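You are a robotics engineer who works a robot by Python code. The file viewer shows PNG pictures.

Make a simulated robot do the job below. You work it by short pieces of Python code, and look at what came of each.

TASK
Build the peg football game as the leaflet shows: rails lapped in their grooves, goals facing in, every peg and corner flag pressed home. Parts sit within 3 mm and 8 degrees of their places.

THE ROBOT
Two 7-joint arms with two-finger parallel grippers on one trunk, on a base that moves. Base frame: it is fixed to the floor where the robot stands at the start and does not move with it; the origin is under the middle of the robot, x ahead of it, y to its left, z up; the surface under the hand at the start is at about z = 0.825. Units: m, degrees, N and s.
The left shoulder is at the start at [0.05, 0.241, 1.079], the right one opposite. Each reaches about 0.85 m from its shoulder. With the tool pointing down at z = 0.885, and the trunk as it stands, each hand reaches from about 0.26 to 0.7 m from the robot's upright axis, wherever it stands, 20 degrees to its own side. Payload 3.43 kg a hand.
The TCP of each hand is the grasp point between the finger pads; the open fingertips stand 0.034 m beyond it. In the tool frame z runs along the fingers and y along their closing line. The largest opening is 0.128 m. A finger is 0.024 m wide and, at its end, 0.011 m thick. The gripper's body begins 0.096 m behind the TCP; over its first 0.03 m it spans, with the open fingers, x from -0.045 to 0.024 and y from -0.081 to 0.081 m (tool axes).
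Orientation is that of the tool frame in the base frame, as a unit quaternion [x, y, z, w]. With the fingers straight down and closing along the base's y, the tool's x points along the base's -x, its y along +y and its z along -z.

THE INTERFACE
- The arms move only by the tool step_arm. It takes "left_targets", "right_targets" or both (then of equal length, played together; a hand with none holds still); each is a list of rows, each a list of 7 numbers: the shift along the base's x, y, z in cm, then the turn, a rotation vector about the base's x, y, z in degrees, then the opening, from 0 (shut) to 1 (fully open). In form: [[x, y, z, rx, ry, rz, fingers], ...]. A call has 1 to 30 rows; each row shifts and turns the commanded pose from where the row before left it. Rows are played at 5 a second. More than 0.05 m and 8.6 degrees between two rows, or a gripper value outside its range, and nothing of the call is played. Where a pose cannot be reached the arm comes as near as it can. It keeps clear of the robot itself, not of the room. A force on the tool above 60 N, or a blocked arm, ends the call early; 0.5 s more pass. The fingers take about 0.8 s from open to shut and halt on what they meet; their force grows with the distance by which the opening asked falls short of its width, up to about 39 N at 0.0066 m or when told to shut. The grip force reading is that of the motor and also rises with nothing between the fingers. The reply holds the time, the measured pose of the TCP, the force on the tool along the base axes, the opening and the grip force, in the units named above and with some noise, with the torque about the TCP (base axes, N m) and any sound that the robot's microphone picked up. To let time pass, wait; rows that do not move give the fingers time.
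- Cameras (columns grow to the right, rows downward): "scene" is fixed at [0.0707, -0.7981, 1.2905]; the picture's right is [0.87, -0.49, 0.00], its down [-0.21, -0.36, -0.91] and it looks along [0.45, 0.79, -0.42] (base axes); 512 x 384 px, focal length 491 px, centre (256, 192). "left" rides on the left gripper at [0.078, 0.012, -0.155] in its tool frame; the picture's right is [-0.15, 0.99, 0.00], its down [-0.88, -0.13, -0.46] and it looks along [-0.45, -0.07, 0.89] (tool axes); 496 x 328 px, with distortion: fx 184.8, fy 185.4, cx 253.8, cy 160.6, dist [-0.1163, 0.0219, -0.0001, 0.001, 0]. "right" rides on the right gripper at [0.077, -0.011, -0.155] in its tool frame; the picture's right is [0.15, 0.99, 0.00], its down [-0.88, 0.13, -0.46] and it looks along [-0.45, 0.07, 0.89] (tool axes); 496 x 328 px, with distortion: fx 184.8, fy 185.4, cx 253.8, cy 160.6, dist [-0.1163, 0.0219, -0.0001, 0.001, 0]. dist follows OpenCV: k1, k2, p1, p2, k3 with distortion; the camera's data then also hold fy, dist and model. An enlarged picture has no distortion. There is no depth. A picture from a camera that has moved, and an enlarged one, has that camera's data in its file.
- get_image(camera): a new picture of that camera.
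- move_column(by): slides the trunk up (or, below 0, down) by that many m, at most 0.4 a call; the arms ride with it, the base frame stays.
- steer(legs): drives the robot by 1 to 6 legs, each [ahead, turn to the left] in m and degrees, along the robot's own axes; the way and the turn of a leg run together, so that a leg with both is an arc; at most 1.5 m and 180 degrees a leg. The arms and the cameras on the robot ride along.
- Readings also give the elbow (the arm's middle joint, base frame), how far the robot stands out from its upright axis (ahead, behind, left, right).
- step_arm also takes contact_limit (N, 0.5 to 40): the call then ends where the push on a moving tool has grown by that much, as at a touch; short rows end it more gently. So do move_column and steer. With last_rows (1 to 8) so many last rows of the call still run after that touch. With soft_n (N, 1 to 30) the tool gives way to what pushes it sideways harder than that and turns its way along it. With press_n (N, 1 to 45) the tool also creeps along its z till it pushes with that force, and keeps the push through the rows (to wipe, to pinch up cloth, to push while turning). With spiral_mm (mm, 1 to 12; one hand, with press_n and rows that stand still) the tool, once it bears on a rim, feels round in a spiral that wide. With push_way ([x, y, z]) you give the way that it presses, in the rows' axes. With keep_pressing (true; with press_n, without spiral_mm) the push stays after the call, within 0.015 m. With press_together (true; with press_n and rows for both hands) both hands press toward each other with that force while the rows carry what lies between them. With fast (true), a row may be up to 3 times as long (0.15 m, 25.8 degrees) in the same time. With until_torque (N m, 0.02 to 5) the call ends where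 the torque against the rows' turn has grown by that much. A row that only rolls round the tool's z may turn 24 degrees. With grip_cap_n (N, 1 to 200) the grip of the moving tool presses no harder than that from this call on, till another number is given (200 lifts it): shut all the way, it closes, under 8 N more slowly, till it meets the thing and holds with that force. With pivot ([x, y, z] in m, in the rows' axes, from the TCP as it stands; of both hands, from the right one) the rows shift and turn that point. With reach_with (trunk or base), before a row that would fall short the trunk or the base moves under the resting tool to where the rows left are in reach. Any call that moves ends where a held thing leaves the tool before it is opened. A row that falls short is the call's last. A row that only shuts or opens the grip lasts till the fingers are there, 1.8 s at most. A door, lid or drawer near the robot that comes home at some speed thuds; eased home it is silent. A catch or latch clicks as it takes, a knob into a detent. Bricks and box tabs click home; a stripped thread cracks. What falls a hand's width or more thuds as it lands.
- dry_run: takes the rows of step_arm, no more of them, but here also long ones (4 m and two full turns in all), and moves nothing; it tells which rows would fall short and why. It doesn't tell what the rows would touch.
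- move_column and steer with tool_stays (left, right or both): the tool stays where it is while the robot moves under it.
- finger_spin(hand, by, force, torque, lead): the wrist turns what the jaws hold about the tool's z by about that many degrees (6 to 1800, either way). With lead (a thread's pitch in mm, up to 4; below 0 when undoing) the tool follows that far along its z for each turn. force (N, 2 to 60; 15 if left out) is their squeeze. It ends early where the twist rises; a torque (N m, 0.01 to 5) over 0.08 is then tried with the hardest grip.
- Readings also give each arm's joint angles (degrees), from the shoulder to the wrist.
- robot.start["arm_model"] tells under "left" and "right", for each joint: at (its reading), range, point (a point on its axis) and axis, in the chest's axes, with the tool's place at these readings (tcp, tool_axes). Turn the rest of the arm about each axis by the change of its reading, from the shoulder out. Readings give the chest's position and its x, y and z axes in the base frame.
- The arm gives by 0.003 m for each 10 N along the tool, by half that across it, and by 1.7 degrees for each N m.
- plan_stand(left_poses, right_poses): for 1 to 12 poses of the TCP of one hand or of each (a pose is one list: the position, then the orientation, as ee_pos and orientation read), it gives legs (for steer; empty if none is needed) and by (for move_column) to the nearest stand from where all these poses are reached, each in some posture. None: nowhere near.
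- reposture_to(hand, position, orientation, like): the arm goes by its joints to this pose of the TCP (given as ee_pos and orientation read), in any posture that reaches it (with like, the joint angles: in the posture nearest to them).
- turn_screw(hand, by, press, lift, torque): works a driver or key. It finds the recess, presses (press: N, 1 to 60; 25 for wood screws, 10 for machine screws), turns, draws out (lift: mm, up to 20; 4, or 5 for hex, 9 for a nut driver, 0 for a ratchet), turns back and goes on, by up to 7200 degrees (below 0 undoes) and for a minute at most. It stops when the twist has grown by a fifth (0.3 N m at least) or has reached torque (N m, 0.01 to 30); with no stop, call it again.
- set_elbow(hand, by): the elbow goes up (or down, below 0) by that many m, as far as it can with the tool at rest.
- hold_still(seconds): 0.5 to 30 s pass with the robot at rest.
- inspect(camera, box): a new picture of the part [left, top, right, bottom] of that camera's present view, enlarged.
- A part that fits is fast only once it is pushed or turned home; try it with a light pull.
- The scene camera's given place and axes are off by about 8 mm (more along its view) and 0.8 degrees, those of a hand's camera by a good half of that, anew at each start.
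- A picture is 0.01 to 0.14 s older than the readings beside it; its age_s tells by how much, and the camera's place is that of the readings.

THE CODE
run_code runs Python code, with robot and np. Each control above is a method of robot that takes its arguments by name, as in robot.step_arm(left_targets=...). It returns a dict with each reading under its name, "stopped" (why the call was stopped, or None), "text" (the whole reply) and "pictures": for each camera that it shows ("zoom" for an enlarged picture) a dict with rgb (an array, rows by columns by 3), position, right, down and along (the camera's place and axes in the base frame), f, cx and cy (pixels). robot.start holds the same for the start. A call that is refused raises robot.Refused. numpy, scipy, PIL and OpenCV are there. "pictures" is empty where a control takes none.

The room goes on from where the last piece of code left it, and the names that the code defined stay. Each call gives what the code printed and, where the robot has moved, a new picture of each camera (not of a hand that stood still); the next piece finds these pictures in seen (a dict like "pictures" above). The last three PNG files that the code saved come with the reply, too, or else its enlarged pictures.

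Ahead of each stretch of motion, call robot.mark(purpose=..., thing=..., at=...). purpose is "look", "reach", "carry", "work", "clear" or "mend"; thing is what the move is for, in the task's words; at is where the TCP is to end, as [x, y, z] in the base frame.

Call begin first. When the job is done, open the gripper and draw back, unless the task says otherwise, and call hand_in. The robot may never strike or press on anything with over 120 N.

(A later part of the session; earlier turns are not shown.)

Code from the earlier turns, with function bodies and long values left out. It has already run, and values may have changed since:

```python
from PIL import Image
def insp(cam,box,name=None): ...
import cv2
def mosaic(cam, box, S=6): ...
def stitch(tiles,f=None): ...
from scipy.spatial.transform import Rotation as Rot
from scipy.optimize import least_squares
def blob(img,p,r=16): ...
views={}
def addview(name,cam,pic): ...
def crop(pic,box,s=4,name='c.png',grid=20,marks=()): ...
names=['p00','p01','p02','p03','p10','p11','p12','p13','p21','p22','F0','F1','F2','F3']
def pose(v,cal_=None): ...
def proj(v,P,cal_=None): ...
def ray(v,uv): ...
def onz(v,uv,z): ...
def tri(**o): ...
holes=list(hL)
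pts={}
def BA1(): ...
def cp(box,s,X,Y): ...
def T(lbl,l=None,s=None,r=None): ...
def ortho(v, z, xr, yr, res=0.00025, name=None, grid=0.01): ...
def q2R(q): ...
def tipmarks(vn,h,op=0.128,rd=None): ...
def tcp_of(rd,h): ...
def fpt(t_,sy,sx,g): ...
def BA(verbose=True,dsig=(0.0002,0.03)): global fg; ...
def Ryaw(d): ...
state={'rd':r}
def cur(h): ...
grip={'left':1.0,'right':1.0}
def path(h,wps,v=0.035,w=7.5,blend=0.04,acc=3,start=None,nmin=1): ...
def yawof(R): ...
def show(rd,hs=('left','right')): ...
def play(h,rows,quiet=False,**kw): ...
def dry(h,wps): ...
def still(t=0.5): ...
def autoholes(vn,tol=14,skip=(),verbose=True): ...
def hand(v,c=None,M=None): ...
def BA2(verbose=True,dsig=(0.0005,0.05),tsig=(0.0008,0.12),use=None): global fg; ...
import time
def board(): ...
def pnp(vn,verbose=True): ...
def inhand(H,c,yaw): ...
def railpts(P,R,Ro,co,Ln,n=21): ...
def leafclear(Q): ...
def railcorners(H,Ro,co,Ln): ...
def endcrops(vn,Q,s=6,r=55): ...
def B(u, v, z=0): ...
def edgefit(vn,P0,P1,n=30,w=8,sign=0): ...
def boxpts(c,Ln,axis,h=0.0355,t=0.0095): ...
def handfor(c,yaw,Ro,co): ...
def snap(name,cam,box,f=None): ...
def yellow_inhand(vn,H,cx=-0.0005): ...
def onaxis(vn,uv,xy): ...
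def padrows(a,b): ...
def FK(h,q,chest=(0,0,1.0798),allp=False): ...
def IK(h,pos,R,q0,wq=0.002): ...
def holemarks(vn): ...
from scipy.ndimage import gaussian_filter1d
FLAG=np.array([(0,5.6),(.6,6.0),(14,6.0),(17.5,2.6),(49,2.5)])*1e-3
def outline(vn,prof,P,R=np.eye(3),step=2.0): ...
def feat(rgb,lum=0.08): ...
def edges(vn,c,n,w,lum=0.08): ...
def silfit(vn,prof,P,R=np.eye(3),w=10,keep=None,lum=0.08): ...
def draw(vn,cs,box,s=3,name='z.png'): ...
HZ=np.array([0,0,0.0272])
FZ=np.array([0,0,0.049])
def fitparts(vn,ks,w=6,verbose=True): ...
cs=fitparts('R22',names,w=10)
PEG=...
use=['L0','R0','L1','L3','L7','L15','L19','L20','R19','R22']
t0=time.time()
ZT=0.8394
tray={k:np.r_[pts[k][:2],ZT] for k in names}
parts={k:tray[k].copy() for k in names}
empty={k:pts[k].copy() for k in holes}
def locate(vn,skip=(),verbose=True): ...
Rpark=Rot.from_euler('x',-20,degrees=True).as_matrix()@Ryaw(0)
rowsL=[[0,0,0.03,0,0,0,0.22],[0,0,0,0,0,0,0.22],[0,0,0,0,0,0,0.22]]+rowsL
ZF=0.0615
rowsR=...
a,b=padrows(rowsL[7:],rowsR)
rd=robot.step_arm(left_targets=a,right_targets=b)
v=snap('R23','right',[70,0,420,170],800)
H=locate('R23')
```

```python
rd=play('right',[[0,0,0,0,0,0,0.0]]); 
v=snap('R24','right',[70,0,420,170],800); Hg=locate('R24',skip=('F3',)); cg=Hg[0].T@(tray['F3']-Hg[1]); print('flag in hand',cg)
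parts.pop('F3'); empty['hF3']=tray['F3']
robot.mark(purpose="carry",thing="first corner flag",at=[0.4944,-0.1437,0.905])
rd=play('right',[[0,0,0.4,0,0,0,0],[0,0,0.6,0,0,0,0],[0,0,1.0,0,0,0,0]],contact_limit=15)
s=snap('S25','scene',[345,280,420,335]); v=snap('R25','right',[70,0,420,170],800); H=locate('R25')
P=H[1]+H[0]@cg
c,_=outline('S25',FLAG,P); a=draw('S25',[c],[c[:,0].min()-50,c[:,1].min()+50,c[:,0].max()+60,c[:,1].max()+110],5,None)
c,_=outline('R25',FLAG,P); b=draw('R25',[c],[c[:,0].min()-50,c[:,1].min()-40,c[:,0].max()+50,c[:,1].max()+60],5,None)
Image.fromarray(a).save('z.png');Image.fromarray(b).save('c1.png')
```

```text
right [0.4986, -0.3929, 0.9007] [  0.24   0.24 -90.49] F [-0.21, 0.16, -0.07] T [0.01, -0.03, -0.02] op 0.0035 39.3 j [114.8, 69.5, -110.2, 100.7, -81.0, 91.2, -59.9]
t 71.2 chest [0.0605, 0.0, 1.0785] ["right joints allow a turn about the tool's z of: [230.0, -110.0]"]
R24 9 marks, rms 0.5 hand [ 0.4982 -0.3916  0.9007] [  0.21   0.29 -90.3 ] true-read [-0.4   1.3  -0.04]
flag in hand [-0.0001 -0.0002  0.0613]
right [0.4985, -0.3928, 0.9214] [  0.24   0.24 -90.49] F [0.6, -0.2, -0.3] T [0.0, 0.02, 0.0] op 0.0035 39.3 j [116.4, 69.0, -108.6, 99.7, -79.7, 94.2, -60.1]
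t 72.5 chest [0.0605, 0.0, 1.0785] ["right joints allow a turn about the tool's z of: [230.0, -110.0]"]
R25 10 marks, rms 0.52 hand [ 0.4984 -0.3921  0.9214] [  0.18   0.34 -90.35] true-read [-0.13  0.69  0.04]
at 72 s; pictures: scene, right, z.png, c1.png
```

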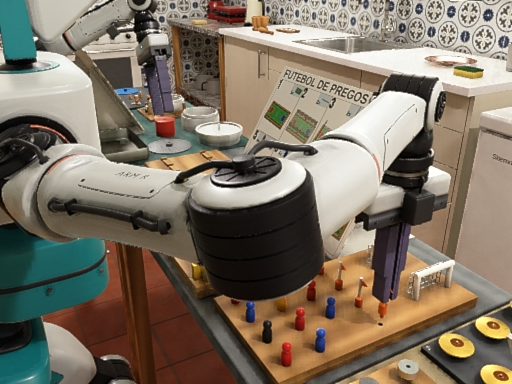

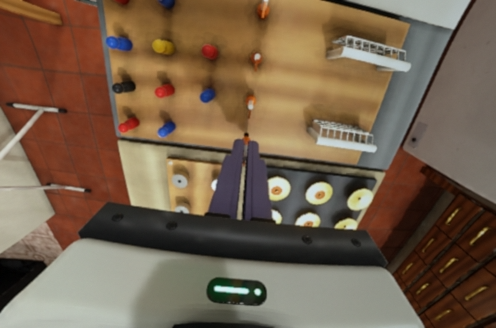

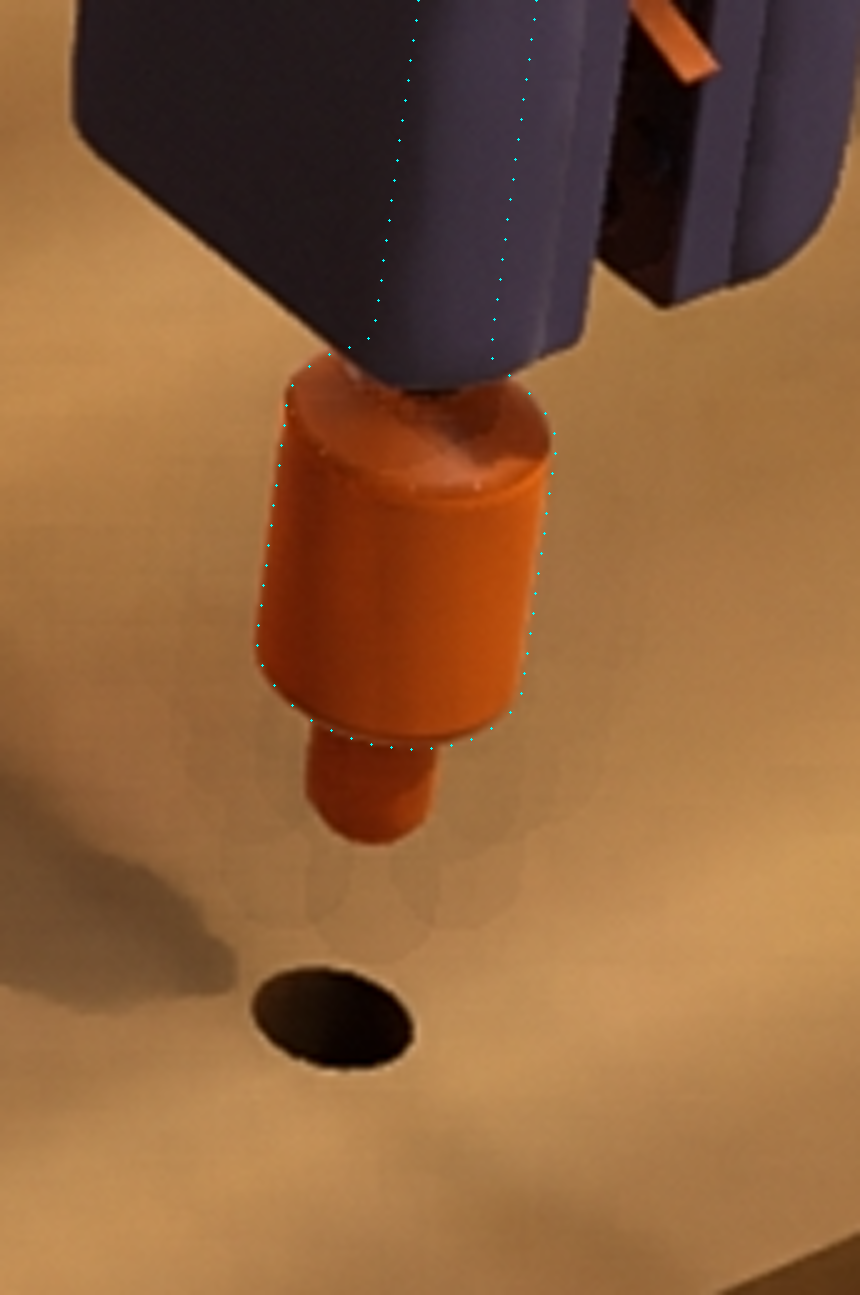

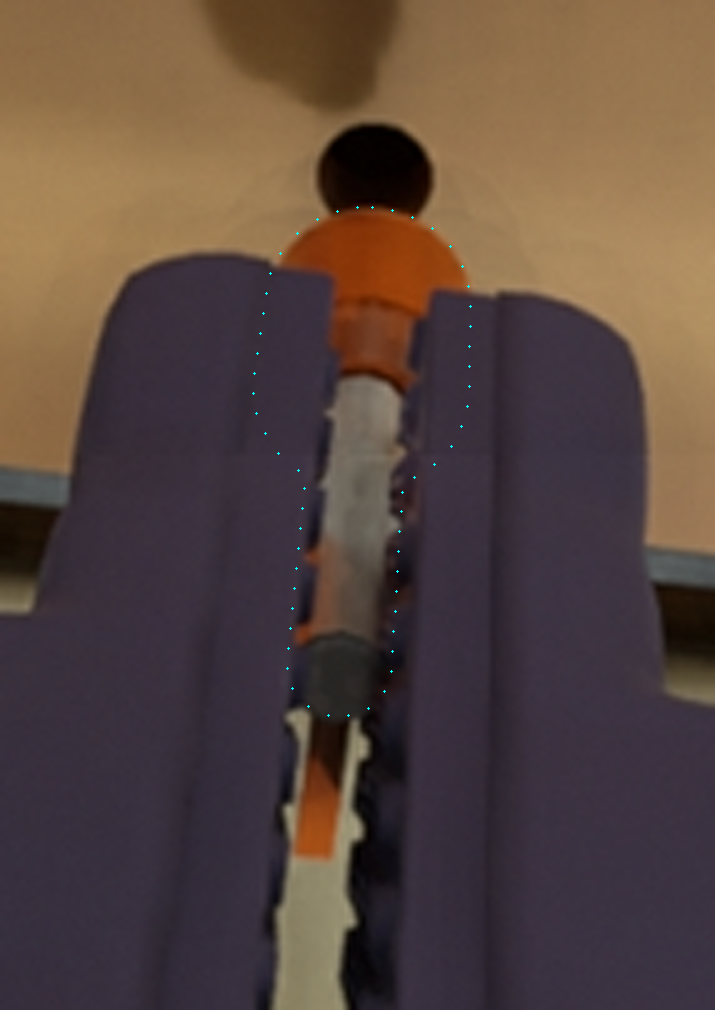

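```python
def zcross(R,yaw):  # upright pose with that yaw
    return Ryaw(yaw)
def carry_to(H,Hg,cg,hole,zc,gap=0.012,dyaw=0,v=0.04,mid=()):
    Rt=Rot.from_euler('z',dyaw,degrees=True).as_matrix()@Hg[0]   # the part stood upright at the grasp
    pt=hole+[0,0,gap]-Rt@cg
    wps=[((H[1][0],H[1][1],zc),H[0]),*mid,((pt[0],pt[1],zc),Rt),(pt,Rt)]
    rows,_=path('right',wps,v=v,blend=0.022,start=(H[1],H[0]))
    return rows+[[0,0,0,0,0,0,rows[-1][6]]]
rows=carry_to(H,Hg,cg,pts['fBf'],0.975); print(len(rows),robot.dry_run(right_targets=rows)['text'])
rd=play('right',rows)
v=snap('R26','right',[60,0,400,170],800); H=locate('R26'); P=H[1]+H[0]@(cg+[0,0,0.008]); print('pin-hole',np.round((P-pts['fBf'])*1e3,2))
def heldfit(vn,H,cg,prof):
    P=H[1]+H[0]@cg; lim=proj(vn,H[1]+H[0]@np.array([0.0125,0,0.034]))
    a=proj(vn,H[1]+H[0]@np.array([0.0125,0.01,0.034]))-lim; nn=np.array([a[1],-a[0]])/np.linalg.norm(a)
    return silfit(vn,prof,P,R=H[0]@np.diag([1,-1,-1.]),w=4,keep=lambda c:(c-lim)@nn>2)
f=heldfit('R26',H,cg,FLAG); print(f[:4])
c,_=outline('R26',FLAG,H[1]+H[0]@cg); draw('R26',[c],[c[:,0].min()-150,c[:,1].min()-100,c[:,0].max()+150,c[:,1].max()+40],3);
```

```text
13 every row is in reach
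right [0.4942, -0.1437, 0.9156] [  0.16  -0.   -89.84] F [-0.1, -0.3, 0.1] T [0.01, 0.04, 0.01] op 0.0035 38.5 j [113.5, 36.2, -105.6, 105.1, -72.2, 84.0, -24.7]
t 75.3 chest [0.0604, -0.0004, 1.0778] ["right joints allow a turn about the tool's z of: [210.0, -150.0]"]
R26 8 marks, rms 0.49 hand [ 0.4944 -0.1444  0.9162] [  0.09   0.04 -89.86] true-read [ 0.23 -0.69  0.58]
pin-hole [-0.02 -0.71  3.09]
(array([ 0.6094, -1.3893]), np.float64(-1.2239675355184274), np.float64(0.32289976711339946), np.float64(0.85))
at 75 s; pictures: scene, right, z.png
```

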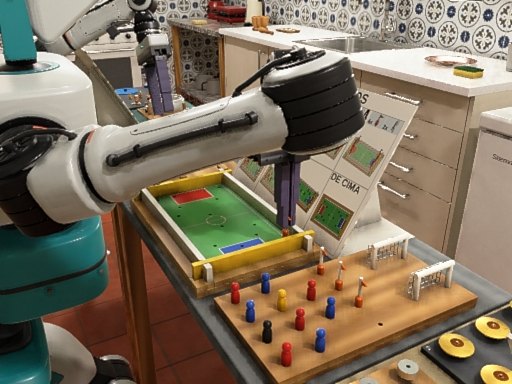

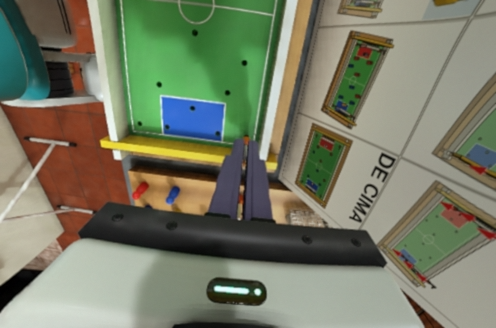

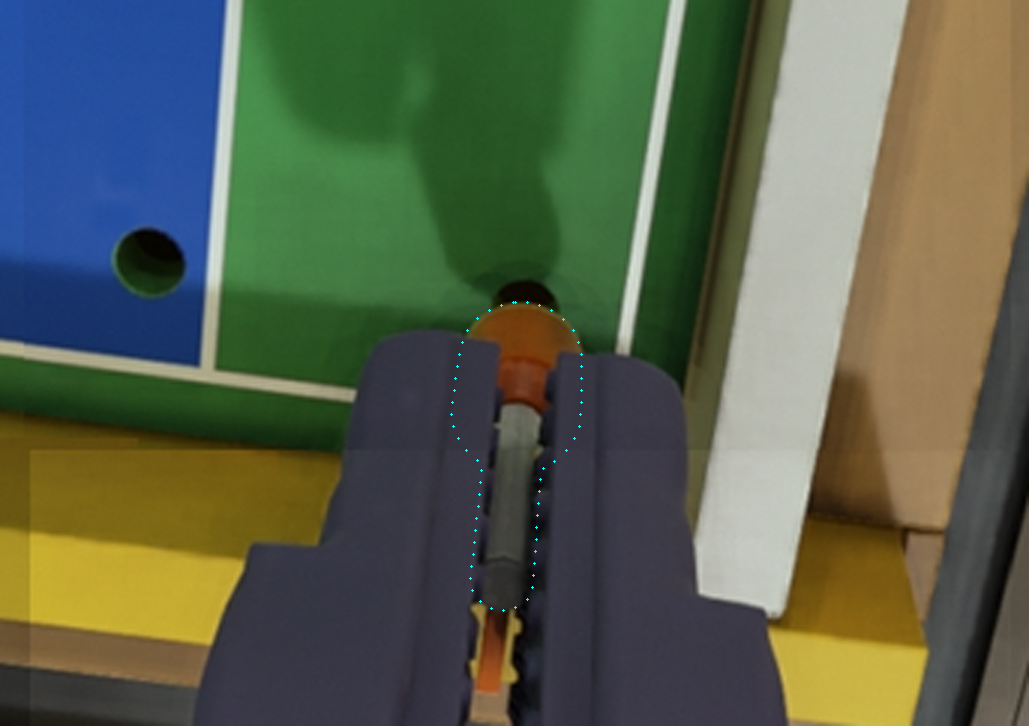

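```python
rows=[[0,0.06,-0.15,0,0,0,0]]+[[0,0,-0.2,0,0,0,0]]*7
rd=play('right',rows,contact_limit=6); print(rd['text'][-300:])
v=snap('R27','right',[60,0,400,170],800); H=locate('R27'); P=H[1]+H[0]@cg; print('foot-hole',np.round((P-pts['fBf'])*1e3,2)); print(heldfit('R27',H,cg,FLAG)[:4])
```

```text
STOPPED stopped in row 7 (right hand): the force on the tool changed by as much as was asked; the commanded pose now lies on the row's line, as far along as the tool got
right [0.4941, -0.1433, 0.9085] [  0.16  -0.   -89.84] F [-0.3, 0.7, -1.6] T [0.02, -0.02, -0.03] op 0.0035 39.0 j [112.7, 36.1, -105.8, 105.4, -73.0, 83.4, -24.3]
t 77.2 chest [0.0605, -0.0004, 1.0777] ["right joints allow a turn about the tool's z of: [210.0, -150.0]", "stopped in row 7 (right hand): the force on the tool changed by as much as was asked; the commanded pose now lies on the row's line, as far along as the tool got"]
[0.499, 0.28, 0.6, 0.473]
chest position: [0.0605, -0.0004, 1.0777]
chest axes: [[1.0, 0.0, -0.0001], [0.0, 1.0, 0.0], [0.0001, 0.0, 1.0]]
stopped in row 7 (right hand): the force on the tool changed by as much as was asked; the commanded pose now lies on the row's line, as far along as the tool got
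R27 8 marks, rms 0.51 hand [ 0.4942 -0.1436  0.9091] [  0.16  -0.02 -89.82] true-read [ 0.07 -0.25  0.59]
foot-hole [-0.2   0.05  4.01]
(array([ 0.3424, -0.1926]), np.float64(-0.1920082968327408), np.float64(0.08158472128079686), np.float64(1.0))
at 77 s; pictures: scene, right, z.png
```

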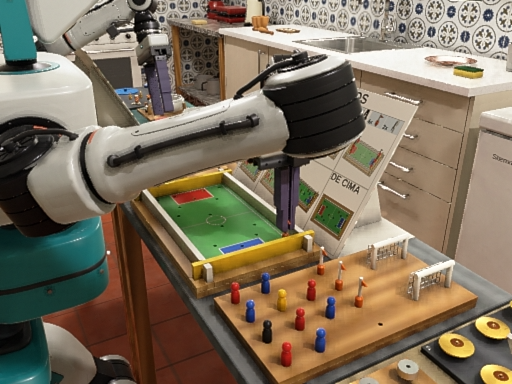

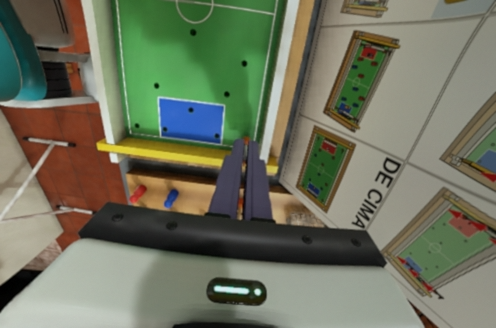

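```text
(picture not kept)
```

```python
robot.mark(purpose="work",thing="first corner flag",at=[0.4944,-0.1437,0.905])
rd=play('right',[[0]*7]*5,press_n=15)
v=snap('R28','right',[60,0,400,170],800); H=locate('R28'); P=H[1]+H[0]@cg; print('foot-hole',np.round((P-pts['fBf'])*1e3,2)); print(heldfit('R28',H,cg,FLAG)[:4])
lv=snap('L28','left',[70,85,130,150],2500); lv['d']=np.zeros(6); autoholes('L28',tol=30,verbose=False); pnp('L28')
c,_=outline('L28',FLAG,pts['fBf']); draw('L28',[c],[c[:,0].min()-60,c[:,1].min()-60,c[:,0].max()+80,c[:,1].max()+60],4,'c1.png')
s=snap('S28','scene',[260,195,320,250]); c,_=outline('S28',FLAG,pts['fBf']); draw('S28',[c],[c[:,0].min()-60,c[:,1].min()-10,c[:,0].max()+80,c[:,1].max()+20],4);
```

```text
right [0.4944, -0.1433, 0.9038] [  0.32  -0.16 -89.92] F [-1.36, -1.64, 9.76] T [-0.13, 0.12, 0.03] op 0.0035 38.9 j [112.0, 36.0, -106.0, 105.5, -73.8, 82.9, -24.1]
t 78.5 chest [0.0584, -0.0, 1.077] ["right joints allow a turn about the tool's z of: [210.0, -150.0]", 'heard: snap']
R28 8 marks, rms 0.52 hand [ 0.4941 -0.1434  0.9044] [  0.27  -0.15 -89.85] true-read [-0.25 -0.11  0.6 ]
foot-hole [-0.1   0.05 -0.69]
(array([0.0346, 0.2971]), np.float64(-0.2076861893020807), np.float64(0.09271812635607846), np.float64(1.0))

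 L28 10 holes
L28 d [-0.22  0.27  0.92] [ 0.019 -0.013  0.161] rms 0.24 hand [0.45   0.3711 1.0004] [-19.7   -0.31   0.18] true-read [-0.05  2.04  2.12]
at 79 s; pictures: scene, right, c1.png, z.png
```

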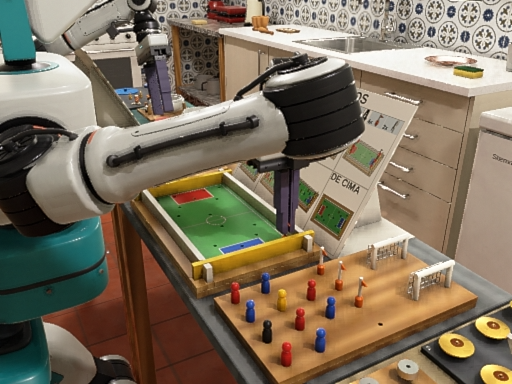

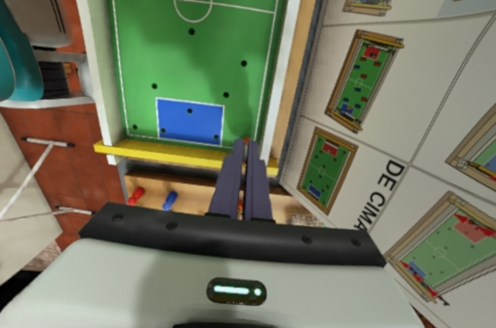

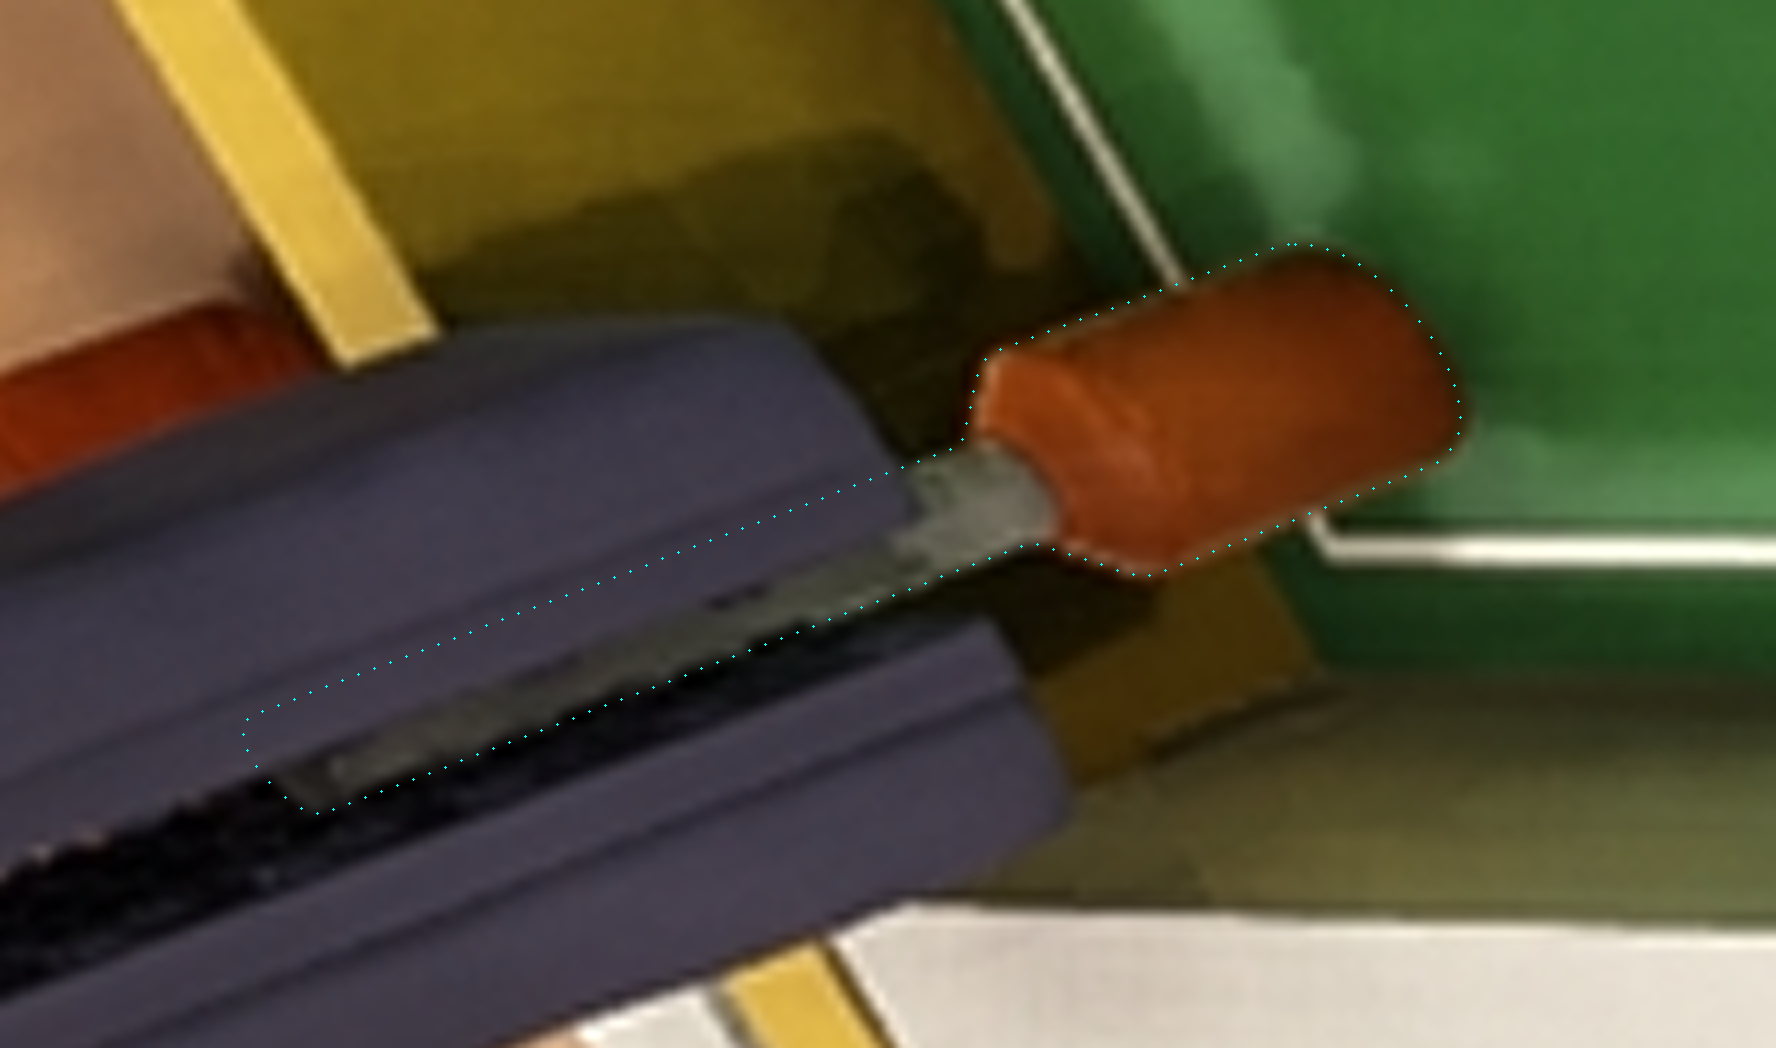

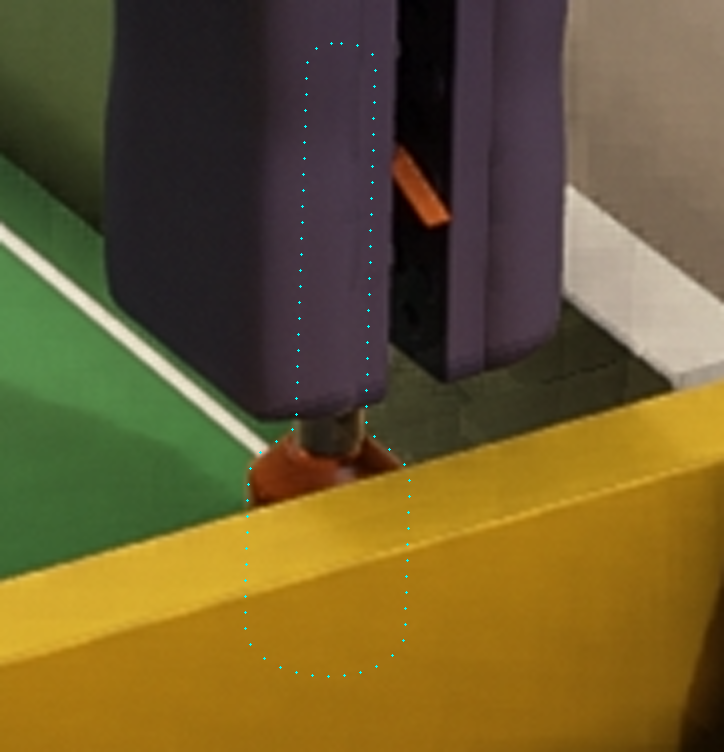

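```python
print(rd['right_wrist_force'])
cnt=[30]
def look(skip=(),box=(60,0,420,170)):
    cnt[0]+=1; vn='R%d'%cnt[0]; snap(vn,'right',list(box),800); H=locate(vn,skip=skip)
    for old in [n for n in views if n[0]=='R' and n[1:].isdigit() and 23<=int(n[1:])<cnt[0]-6]: views[old]['pic']={}
    return vn,H
def release(thing,op):
    p,_=cur('right'); robot.mark(purpose="clear",thing=thing,at=[float(p[0]),float(p[1]),float(p[2]+0.045)])
    fz=state['rd']['right_wrist_force'][2]; up=max(0,fz-1)*0.03
    rd=play('right',[[0,0,up,0,0,0,op],[0,0,0,0,0,0,op],[0,0,0,0,0,0,op]],quiet=True); print('released',rd['right_opening'],rd['right_wrist_force'])
def pick(k,thing,Z,op,zc=0.945,yaw=-90,P=None,close=True):
    vn,H=look(skip=(k,state.get('last')))
    P=tray[k] if P is None else P; pt=P+[0,0,Z]
    robot.mark(purpose="reach",thing=thing,at=[float(a) for a in pt])
    rows,_=path('right',[((H[1][0],H[1][1],zc),H[0],grip['right']),((pt[0],pt[1],zc),Ryaw(yaw),op),(pt,Ryaw(yaw),op)],v=0.045,blend=0.016,start=(H[1],H[0]))
    t=robot.dry_run(right_targets=rows)['text']; assert 'every row' in t,t
    rd=play('right',rows+[[0,0,0,0,0,0,op]]); assert not rd['stopped']
    vn,H=look(); e=pt-H[1]; print('grasp error mm',np.round(e*1e3,2)); assert np.abs(e).max()<0.004
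    if not close: return vn,H
    tr=[float(a*100) if abs(a)>lim else 0 for a,lim in zip(e,(0.0005,0.0012,0.0012))]
    rd=play('right',[tr+[0,0,0,0.0]] if any(tr) else [[0]*7],quiet=True)
    if rd['right_finger_force']<30: rd=play('right',[[0]*7],quiet=True)
    show(rd,('right',))
    vn,Hg=look(skip=(k,)); cg=Hg[0].T@(P-Hg[1]); print('in hand mm',np.round(cg*1e3,2))
    if k in parts: parts.pop(k); empty['h'+k]=tray[k]
    return vn,Hg,cg
parts['F3']=pts['fBf'].copy(); empty.pop('fBf'); state['last']='F3'
release('first corner flag',0.11)
vn,Hg,cg=pick('F2','second corner flag',ZF,0.15)
```

```text
[-1.8, -2.4, 16.6]
released 0.0145 [0.3, -0.1, -0.3]
R31 8 marks, rms 0.49 hand [ 0.4946 -0.1434  0.9013] [ -0.19   0.04 -89.82] true-read [0.5  0.18 0.14]
right [0.4985, -0.345, 0.9005] [  0.08   0.24 -90.4 ] F [0.4, -0.7, -0.6] T [0.0, 0.02, -0.02] op 0.0193 0.1 j [114.4, 64.8, -109.6, 104.5, -79.5, 89.9, -51.7]
t 82.1 chest [0.0604, -0.0011, 1.0754] ["right joints allow a turn about the tool's z of: [220.0, -120.0]"]
R32 13 marks, rms 0.43 hand [ 0.4978 -0.344   0.9008] [  0.17   0.25 -90.31] true-read [-0.66  1.05  0.34]
grasp error mm [0.44 0.56 0.06]
right [0.4985, -0.3449, 0.9005] [  0.08   0.24 -90.4 ] F [0.3, -0.04, -0.33] T [0.01, -0.02, -0.01] op 0.0036 38.8 j [114.4, 64.8, -109.6, 104.5, -79.5, 89.9, -51.7]
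t 82.7 chest [0.0604, -0.0011, 1.0754] ["right joints allow a turn about the tool's z of: [220.0, -120.0]"]
R33 11 marks, rms 0.44 hand [ 0.4978 -0.3439  0.9009] [  0.18   0.24 -90.32] true-read [-0.67  0.97  0.37]
in hand mm [ 0.28  0.25 61.47]
at 83 s; pictures: scene, right, z.png
```

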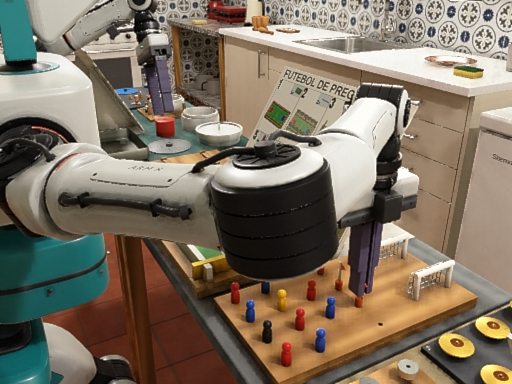

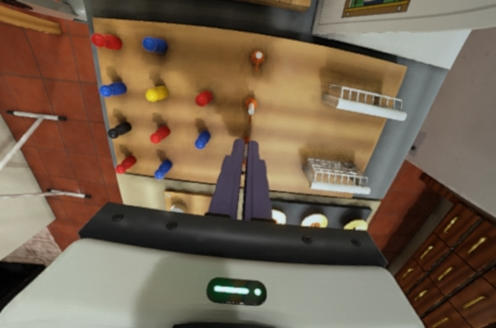

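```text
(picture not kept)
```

```python
def release(thing,op):
    p,_=cur('right'); robot.mark(purpose="clear",thing=thing,at=[float(p[0]),float(p[1]),float(p[2]+0.045)])
    fz=state['rd']['right_wrist_force'][2]; up=max(0,fz-1)*0.042
    rd=play('right',[[0,0,up,0,0,0,op],[0,0,0,0,0,0,op],[0,0,0,0,0,0,op]],quiet=True); print('released',rd['right_opening'],rd['right_wrist_force'],rd['right_ee_pos'])
def hover(k,thing,Hg,cg,hole,zc):
    prof=PEG if k[0]=='p' else FLAG; cg=cg.copy(); cg[1]=-0.0001
    robot.mark(purpose="carry",thing=thing,at=[float(a) for a in pts[hole]+[0,0,cg[2]]])
    rows=carry_to(Hg,Hg,cg,pts[hole],zc,v=0.045)
    t=robot.dry_run(right_targets=rows+[[0,0,-1.5,0,0,0,0]])['text']; assert 'every row' in t,t
    rd=play('right',rows); assert not rd['stopped']
    vn,H=look(skip=(hole,)); f=heldfit(vn,H,cg,prof)
    e=pts[hole]-(H[1]+H[0]@(cg+[0,0,0.008])); print('hole-pin mm',np.round(e*1e3,2),'held fit',np.round(f[0],2),np.round(f[1:4],2))
    c,_=outline(vn,prof,H[1]+H[0]@cg,H[0]@np.diag([1,-1,-1.])); draw(vn,[c],[c[:,0].min()-110,c[:,1].min()-70,c[:,0].max()+110,c[:,1].max()+20],2)
    return vn,H,cg,e,f
def insert(k,thing,hole,cg,e,force=15):
    prof=PEG if k[0]=='p' else FLAG
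    down=(-e[2]+0.008-0.0048)*100     # until the foot is about 4.8 mm over the pitch
    rows=[[float(e[0]*100),float(e[1]*100),-0.1,0,0,0,0]]+[[0,0,-(down-0.1)/3,0,0,0,0]]*3
    rd=play('right',rows,contact_limit=6)
    vn,H=look(skip=(hole,)); g=H[1]+H[0]@cg-pts[hole]; print('foot-hole mm',np.round(g*1e3,2))
    if g[2]>0.0065 or np.hypot(*g[:2])>0.0015: print('NOT IN'); return False
    robot.mark(purpose="work",thing=thing,at=[float(a) for a in pts[hole]+[0,0,cg[2]]])
    rd=play('right',[[0]*7]*4,press_n=force); print(rd['right_wrist_force'])
    vn,H=look(skip=(hole,)); g=H[1]+H[0]@cg-pts[hole]; f=heldfit(vn,H,cg,prof); print('foot-hole mm',np.round(g*1e3,2),'held fit',np.round(f[0],2),np.round(f[1:4],2))
    c,_=outline(vn,prof,pts[hole]); draw(vn,[c],[c[:,0].min()-110,c[:,1].min()-70,c[:,0].max()+110,c[:,1].max()+20],2)
    ok='snap' in rd['text'] and g[2]<0.001
    if ok: parts[k]=pts[hole].copy(); empty.pop(hole); state['last']=k
    return ok
vn,H,cg,e,f=hover('F2','second corner flag',Hg,cg,'fRf',0.975)
if np.hypot(*e[:2])<0.002 and np.abs(f[0]).max()<2.5: ok=insert('F2','second corner flag','fRf',cg,e); print(ok)
```

```text
right [0.4945, 0.1373, 0.9176] [  0.08   0.24 -90.4 ] F [-0.1, -0.1, -0.6] T [-0.01, 0.0, 0.05] op 0.0036 38.9 j [109.2, -14.6, -101.8, 61.8, -65.7, 84.6, -16.3]
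t 86.4 chest [0.0604, -0.0011, 1.0763] ["right joints allow a turn about the tool's z of: [70.0, -150.0]"]
R34 7 marks, rms 0.16 hand [0.4946 0.138  0.9169] [  0.11   0.21 -90.34] true-read [ 0.14  0.68 -0.72]
hole-pin mm [-0.1  -0.54 -3.6 ] held fit [ 0.57 -1.13] [-1.36  0.35  1.  ]
right [0.4959, 0.1373, 0.9123] [  0.08   0.24 -90.4 ] F [-0.9, 0.1, 2.3] T [0.0, 0.04, 0.01] op 0.0036 39.1 j [108.8, -14.4, -102.1, 62.2, -66.0, 84.1, -16.2]
t 87.5 chest [0.0602, -0.0011, 1.0763] ["right joints allow a turn about the tool's z of: [80.0, -150.0]"]
R35 7 marks, rms 0.15 hand [0.4945 0.1374 0.9126] [  0.17   0.17 -90.3 ] true-read [-1.37  0.1   0.33]
foot-hole mm [ 0.03 -0.1   7.35]
NOT IN
False
at 88 s; pictures: scene, right, z.png
```

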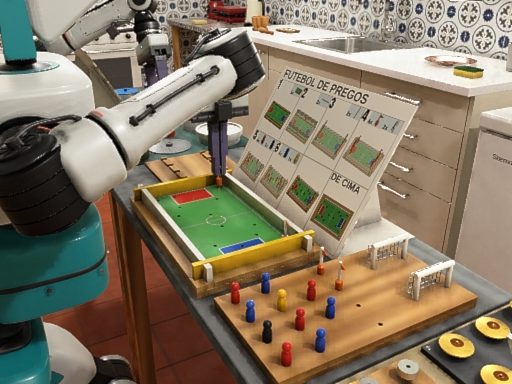

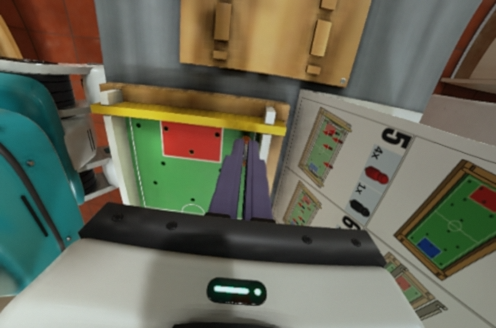

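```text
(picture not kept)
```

```python
s=snap('S36','scene',[195,160,245,200]); th=np.linspace(0,2*np.pi,40)
c,_=outline('S36',FLAG,pts['fRf']+[0,0,0.0073]); ring=proj('S36',pts['fRf']+0.0035*np.c_[np.cos(th),np.sin(th),0*th])
a=draw('S36',[c,ring],[c[:,0].min()-40,c[:,1].min()+50,c[:,0].max()+40,c[:,1].max()+40],8,None); b=draw('S36',[],[c[:,0].min()-40,c[:,1].min()+50,c[:,0].max()+40,c[:,1].max()+40],8,None)
Image.fromarray(np.hstack([a,b])).save('z.png')
```

```text
at 88 s; pictures: z.png
```

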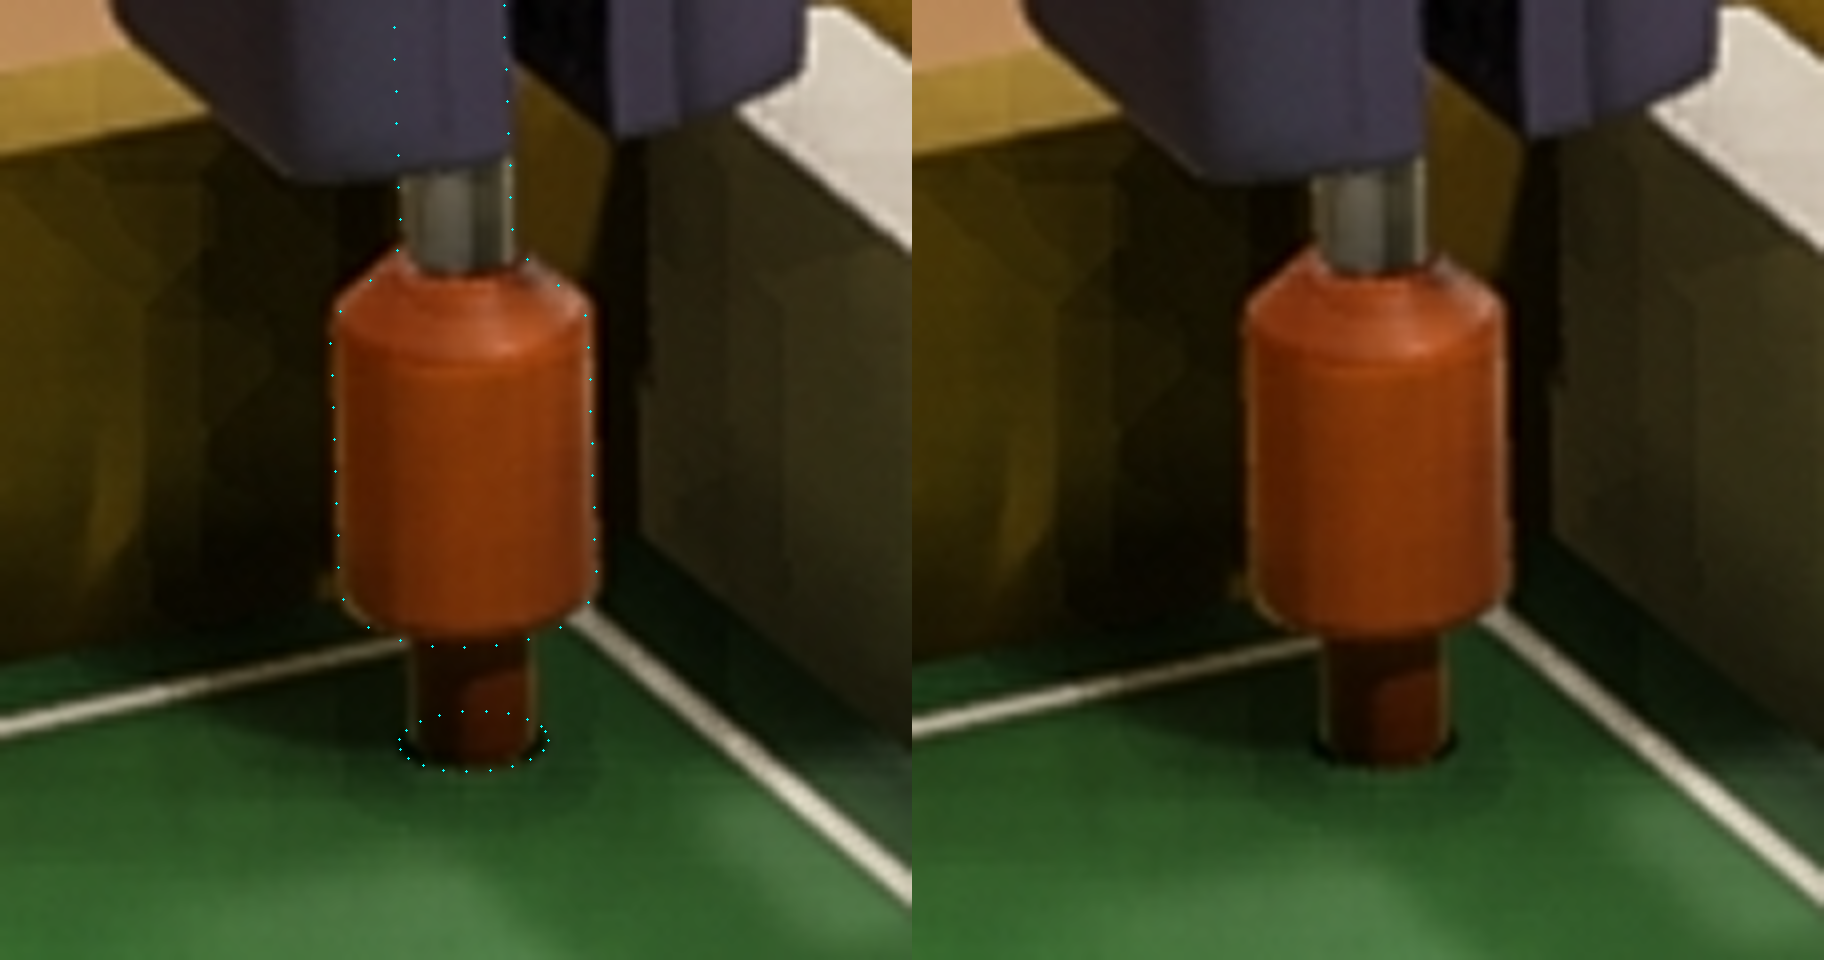

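```python
def press(k,thing,hole,cg,force=15,n=5):
    prof=PEG if k[0]=='p' else FLAG
    robot.mark(purpose="work",thing=thing,at=[float(a) for a in pts[hole]+[0,0,cg[2]]])
    rd=play('right',[[0]*7]*n,press_n=force); print(rd['right_wrist_force'])
    vn,H=look(skip=(hole,)); g=H[1]+H[0]@cg-pts[hole]; f=heldfit(vn,H,cg,prof); print('foot-hole mm',np.round(g*1e3,2),'held fit',np.round(f[0],2),np.round(f[1:4],2))
    c,_=outline(vn,prof,pts[hole]); draw(vn,[c],[c[:,0].min()-110,c[:,1].min()-70,c[:,0].max()+110,c[:,1].max()+20],2)
    ok='snap' in rd['text'] and g[2]<0.001
    if ok: parts[k]=pts[hole].copy(); empty.pop(hole); state['last']=k
    return ok
def insert(k,thing,hole,cg,e,force=15):
    down=(-e[2]+0.008-0.0048)*100
    rows=[[float(e[0]*100),float(e[1]*100),-0.1,0,0,0,0]]+[[0,0,-(down-0.1)/3,0,0,0,0]]*3
    rd=play('right',rows,contact_limit=6)
    vn,H=look(skip=(hole,)); g=H[1]+H[0]@cg-pts[hole]; print('foot-hole mm',np.round(g*1e3,2))
    if g[2]>0.0083 or np.hypot(*g[:2])>0.0012: print('NOT IN'); return False
    return press(k,thing,hole,cg,force)
ok=press('F2','second corner flag','fRf',cg); print(ok)
s=snap('S37','scene',[195,160,245,200]); c,_=outline('S37',FLAG,pts['fRf']); draw('S37',[c],[c[:,0].min()-40,c[:,1].min()+30,c[:,0].max()+40,c[:,1].max()+30],5);
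```

```text
right [0.4944, 0.1369, 0.9043] [  0.16   0.16 -90.4 ] F [-0.52, 0.04, 7.35] T [-0.04, 0.0, 0.01] op 0.0036 39.5 j [108.1, -14.4, -102.6, 62.6, -66.6, 83.3, -15.9]
t 88.8 chest [0.0597, -0.0002, 1.0781] ["right joints allow a turn about the tool's z of: [80.0, -150.0]", 'heard: snap']
[0.3, -0.3, 9.8]
R36 6 marks, rms 0.13 hand [0.4944 0.1373 0.9046] [  0.2    0.16 -90.34] true-read [-0.    0.43  0.34]
foot-hole mm [-0.07 -0.19 -0.64] held fit [0.12 0.24] [-0.    0.13  1.  ]
True
at 89 s; pictures: scene, right, z.png
```

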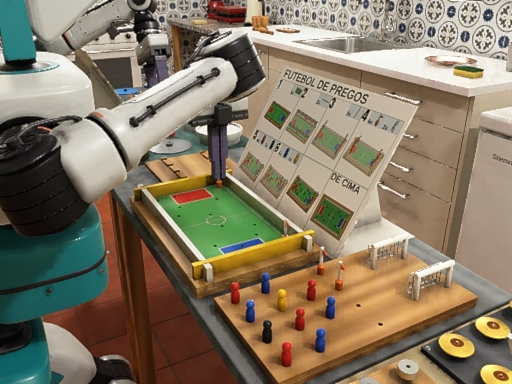

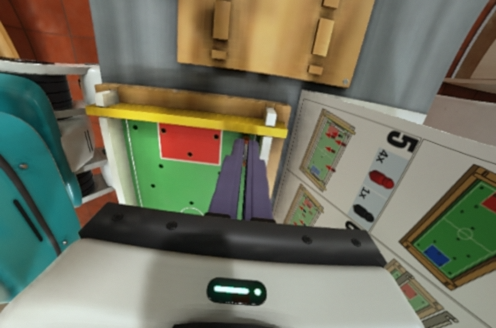

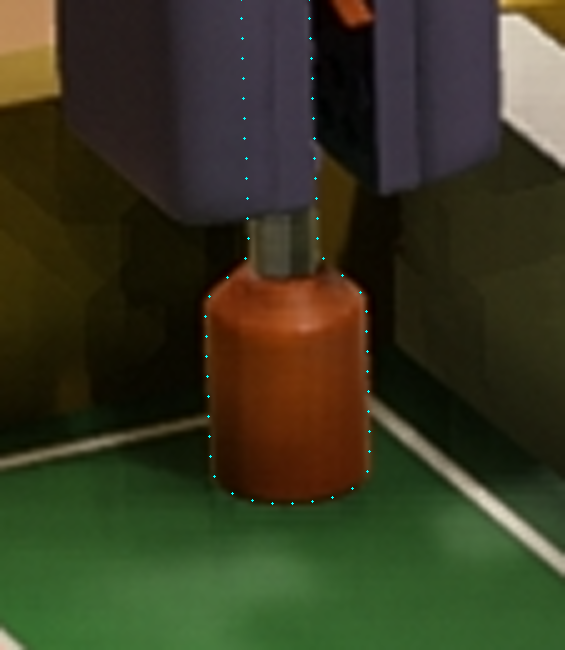

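```python
def release(thing,op,c=0.05):
    p,_=cur('right'); robot.mark(purpose="clear",thing=thing,at=[float(p[0]),float(p[1]),float(p[2]+0.045)])
    fz=state['rd']['right_wrist_force'][2]; up=max(0,fz-1)*c
    rd=play('right',[[0,0,up,0,0,0,op],[0,0,0,0,0,0,op],[0,0,0,0,0,0,op]],quiet=True); print('released',rd['right_opening'],rd['right_wrist_force'],'z',p[2],'->',rd['right_ee_pos'][2],'lifted',round(up,2),'for',fz)
def place(k,thing,Hg,cg,hole,zc):
    vn,H,cg,e,f=hover(k,thing,Hg,cg,hole,zc)
    if np.hypot(*e[:2])<0.0025 and np.abs(f[0]).max()<2.5: return insert(k,thing,hole,cg,e),cg
    print('CHECK'); return False,cg
release('second corner flag',0.095)
vn,Hg,cg=pick('F1','third corner flag',ZF,0.15)
ok,cg=place('F1','third corner flag',Hg,cg,'fRn',0.975); print(ok)
```

```text
released 0.0125 [-0.7, 0.2, 0.4] z 0.9043 -> 0.9043 lifted 0.44 for 9.8
R37 6 marks, rms 0.17 hand [0.4946 0.1373 0.9037] [  0.24   0.19 -90.36] true-read [-0.47  0.35 -0.56]
right [0.4986, -0.2952, 0.901] [ -0.    -0.16 -89.76] F [-0.8, -0.4, -0.8] T [0.0, -0.02, 0.0] op 0.0186 0.0 j [113.6, 58.7, -108.8, 106.7, -78.1, 88.3, -44.4]
t 92.7 chest [0.0608, 0.0003, 1.0782] ["right joints allow a turn about the tool's z of: [220.0, -120.0]"]
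R38 11 marks, rms 0.43 hand [ 0.4983 -0.2954  0.901 ] [ -0.02  -0.14 -89.74] true-read [-0.27 -0.18  0.01]
grasp error mm [-0.05 -0.17 -0.11]
right [0.4986, -0.2952, 0.9011] [ -0.    -0.16 -89.84] F [-0.03, -0.19, -0.14] T [0.01, 0.01, 0.0] op 0.0035 38.7 j [113.6, 58.7, -108.8, 106.7, -78.1, 88.3, -44.4]
t 93.4 chest [0.0608, 0.0004, 1.0782] ["right joints allow a turn about the tool's z of: [220.0, -120.0]"]
R39 9 marks, rms 0.45 hand [ 0.4983 -0.2954  0.901 ] [ -0.01  -0.15 -89.78] true-read [-0.28 -0.18 -0.12]
in hand mm [-0.01 -0.03 61.58]
right [0.3514, 0.139, 0.9168] [  0.     0.   -89.84] F [0.5, -0.2, -0.4] T [-0.01, 0.01, 0.02] op 0.0035 39.2 j [118.7, -12.9, -98.9, 90.8, -61.4, 75.8, 7.7]
t 97.0 chest [0.0601, 0.0002, 1.0783] ["right joints allow a turn about the tool's z of: [40.0, -180.0]"]
R40 5 marks, rms 0.36 hand [0.3509 0.1394 0.9175] [  0.05  -0.17 -89.8 ] true-read [-0.53  0.42  0.72]
hole-pin mm [-0.12 -1.18 -4.11] held fit [ 0.34 -1.77] [-1.37  0.4   1.  ]
right [0.3505, 0.139, 0.9118] [ -0.16  -0.16 -89.84] F [-1.0, 1.1, 3.9] T [0.09, 0.06, 0.03] op 0.0035 38.5 j [118.1, -12.7, -99.5, 91.4, -61.8, 75.1, 7.8]
t 98.2 chest [0.0599, 0.0002, 1.0784] ["right joints allow a turn about the tool's z of: [40.0, -180.0]"]
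R41 5 marks, rms 0.24 hand [0.3509 0.1381 0.912 ] [ -0.12  -0.13 -89.76] true-read [ 0.37 -0.86  0.2 ]
foot-hole mm [-0.07 -0.03  6.6 ]
right [0.351, 0.1382, 0.9044] [ -0.24   0.08 -89.84] F [-1.79, 0.39, 7.42] T [0.06, 0.12, 0.01] op 0.0035 39.2 j [117.5, -12.9, -100.1, 91.6, -62.4, 74.3, 8.0]
t 99.4 chest [0.0596, 0.0001, 1.0784] ["right joints allow a turn about the tool's z of: [40.0, -180.0]", 'heard: snap']
[-1.0, 0.4, 8.8]
R42 5 marks, rms 0.36 hand [0.3509 0.138  0.9053] [ -0.17   0.06 -89.82] true-read [-0.06 -0.18  0.85]
foot-hole mm [-0.06  0.05 -0.15] held fit [-0.22 -0.06] [-0.06  0.11  1.  ]
True
at 99 s; pictures: scene, right, z.png
```

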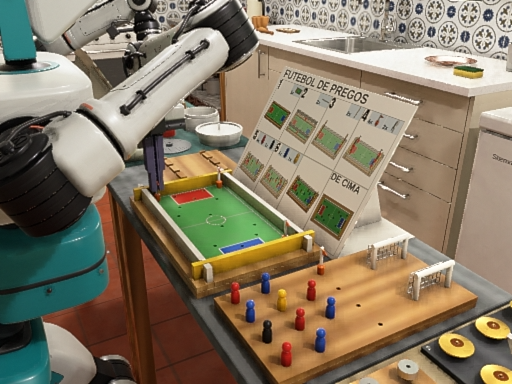

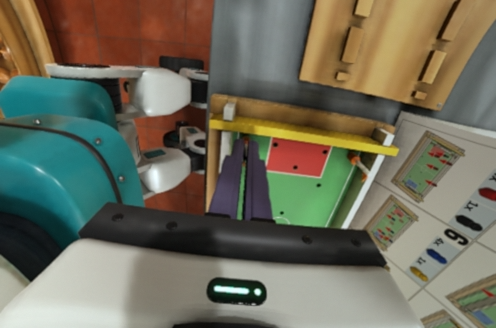

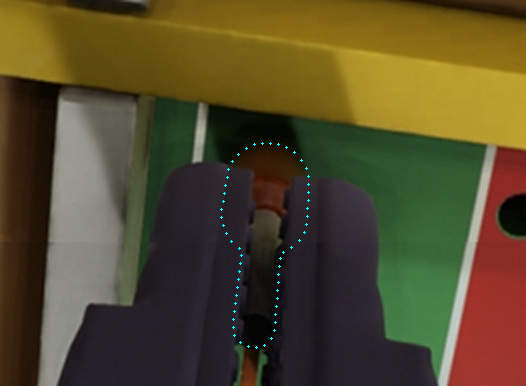

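```python
release('third corner flag',0.095)
vn,Hg,cg=pick('F0','fourth corner flag',ZF,0.15)
ok,cg=place('F0','fourth corner flag',Hg,cg,'fBn',0.975); print(ok)
```

```text
released 0.0123 [1.4, 0.3, 0.1] z 0.9044 -> 0.9053 lifted 0.39 for 8.8
R43 5 marks, rms 0.27 hand [0.3521 0.1372 0.9053] [ -0.21   0.05 -89.79] true-read [1.7  0.87 0.01]
right [0.4983, -0.2478, 0.9] [ -0.08  -0.41 -90.24] F [-0.7, -0.3, 0.0] T [0.04, 0.03, 0.01] op 0.0184 0.0 j [114.9, 51.7, -110.9, 107.8, -76.0, 85.0, -37.1]
t 103.5 chest [0.0601, 0.0002, 1.0778] ["right joints allow a turn about the tool's z of: [220.0, -130.0]"]
R44 11 marks, rms 0.39 hand [ 0.4975 -0.2486  0.8992] [ -0.07  -0.39 -90.21] true-read [-0.82 -0.77 -0.83]
grasp error mm [0.86 1.04 1.73]
right [0.4984, -0.248, 0.9018] [ -0.08  -0.41 -90.24] F [-0.1, 0.3, 1.0] T [0.04, -0.02, 0.0] op 0.0034 39.1 j [115.0, 51.5, -110.7, 107.4, -75.8, 85.3, -37.2]
t 104.3 chest [0.0601, 0.0002, 1.0778] ["right joints allow a turn about the tool's z of: [220.0, -130.0]"]
R45 10 marks, rms 0.36 hand [ 0.4989 -0.248   0.9017] [ -0.04  -0.46 -90.18] true-read [ 0.54 -0.05 -0.08]
in hand mm [ 1.02 -0.56 62.31]
right [0.3496, -0.1437, 0.9172] [ -0.08  -0.41 -90.24] F [0.3, -0.6, -0.6] T [0.0, 0.03, 0.01] op 0.0034 39.0 j [123.4, 42.3, -105.8, 135.0, -67.1, 79.1, -2.8]
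t 106.7 chest [0.0594, 0.0001, 1.0763] ["right joints allow a turn about the tool's z of: [200.0, -170.0]"]
R46 8 marks, rms 0.39 hand [ 0.3495 -0.1427  0.9179] [ -0.03  -0.39 -90.21] true-read [-0.09  1.02  0.69]
hole-pin mm [ 1.16 -1.54 -3.74] held fit [ 0.66 -0.51] [-0.59  0.45  1.  ]
right [0.3515, -0.144, 0.913] [ -0.24  -0.24 -90.16] F [-2.2, 1.5, 3.5] T [0.05, 0.14, -0.03] op 0.0034 38.5 j [122.5, 42.7, -106.4, 135.0, -68.3, 78.7, -3.1]
t 107.9 chest [0.0591, 0.0002, 1.0763] ["right joints allow a turn about the tool's z of: [200.0, -170.0]"]
R47 7 marks, rms 0.19 hand [ 0.351  -0.1444  0.9121] [ -0.21  -0.31 -90.18] true-read [-0.54 -0.41 -0.89]
foot-hole mm [ 0.1  -0.04  5.95]
right [0.3516, -0.1431, 0.9047] [ -0.24  -0.41 -90.08] F [-1.83, 0.1, 6.99] T [0.06, 0.17, 0.02] op 0.0034 38.6 j [121.7, 42.5, -107.0, 135.3, -69.6, 78.2, -2.7]
t 109.1 chest [0.0589, 0.0003, 1.0763] ["right joints allow a turn about the tool's z of: [200.0, -170.0]", 'heard: snap']
[-1.7, 0.8, 8.8]
R48 8 marks, rms 0.51 hand [ 0.351  -0.1443  0.9052] [ -0.16  -0.37 -90.19] true-read [-0.61 -1.19  0.53]
foot-hole mm [ 0.18  0.01 -0.92] held fit [-0.14  0.22] [-0.17  0.1   1.  ]
True
at 109 s; pictures: scene, right, z.png
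```

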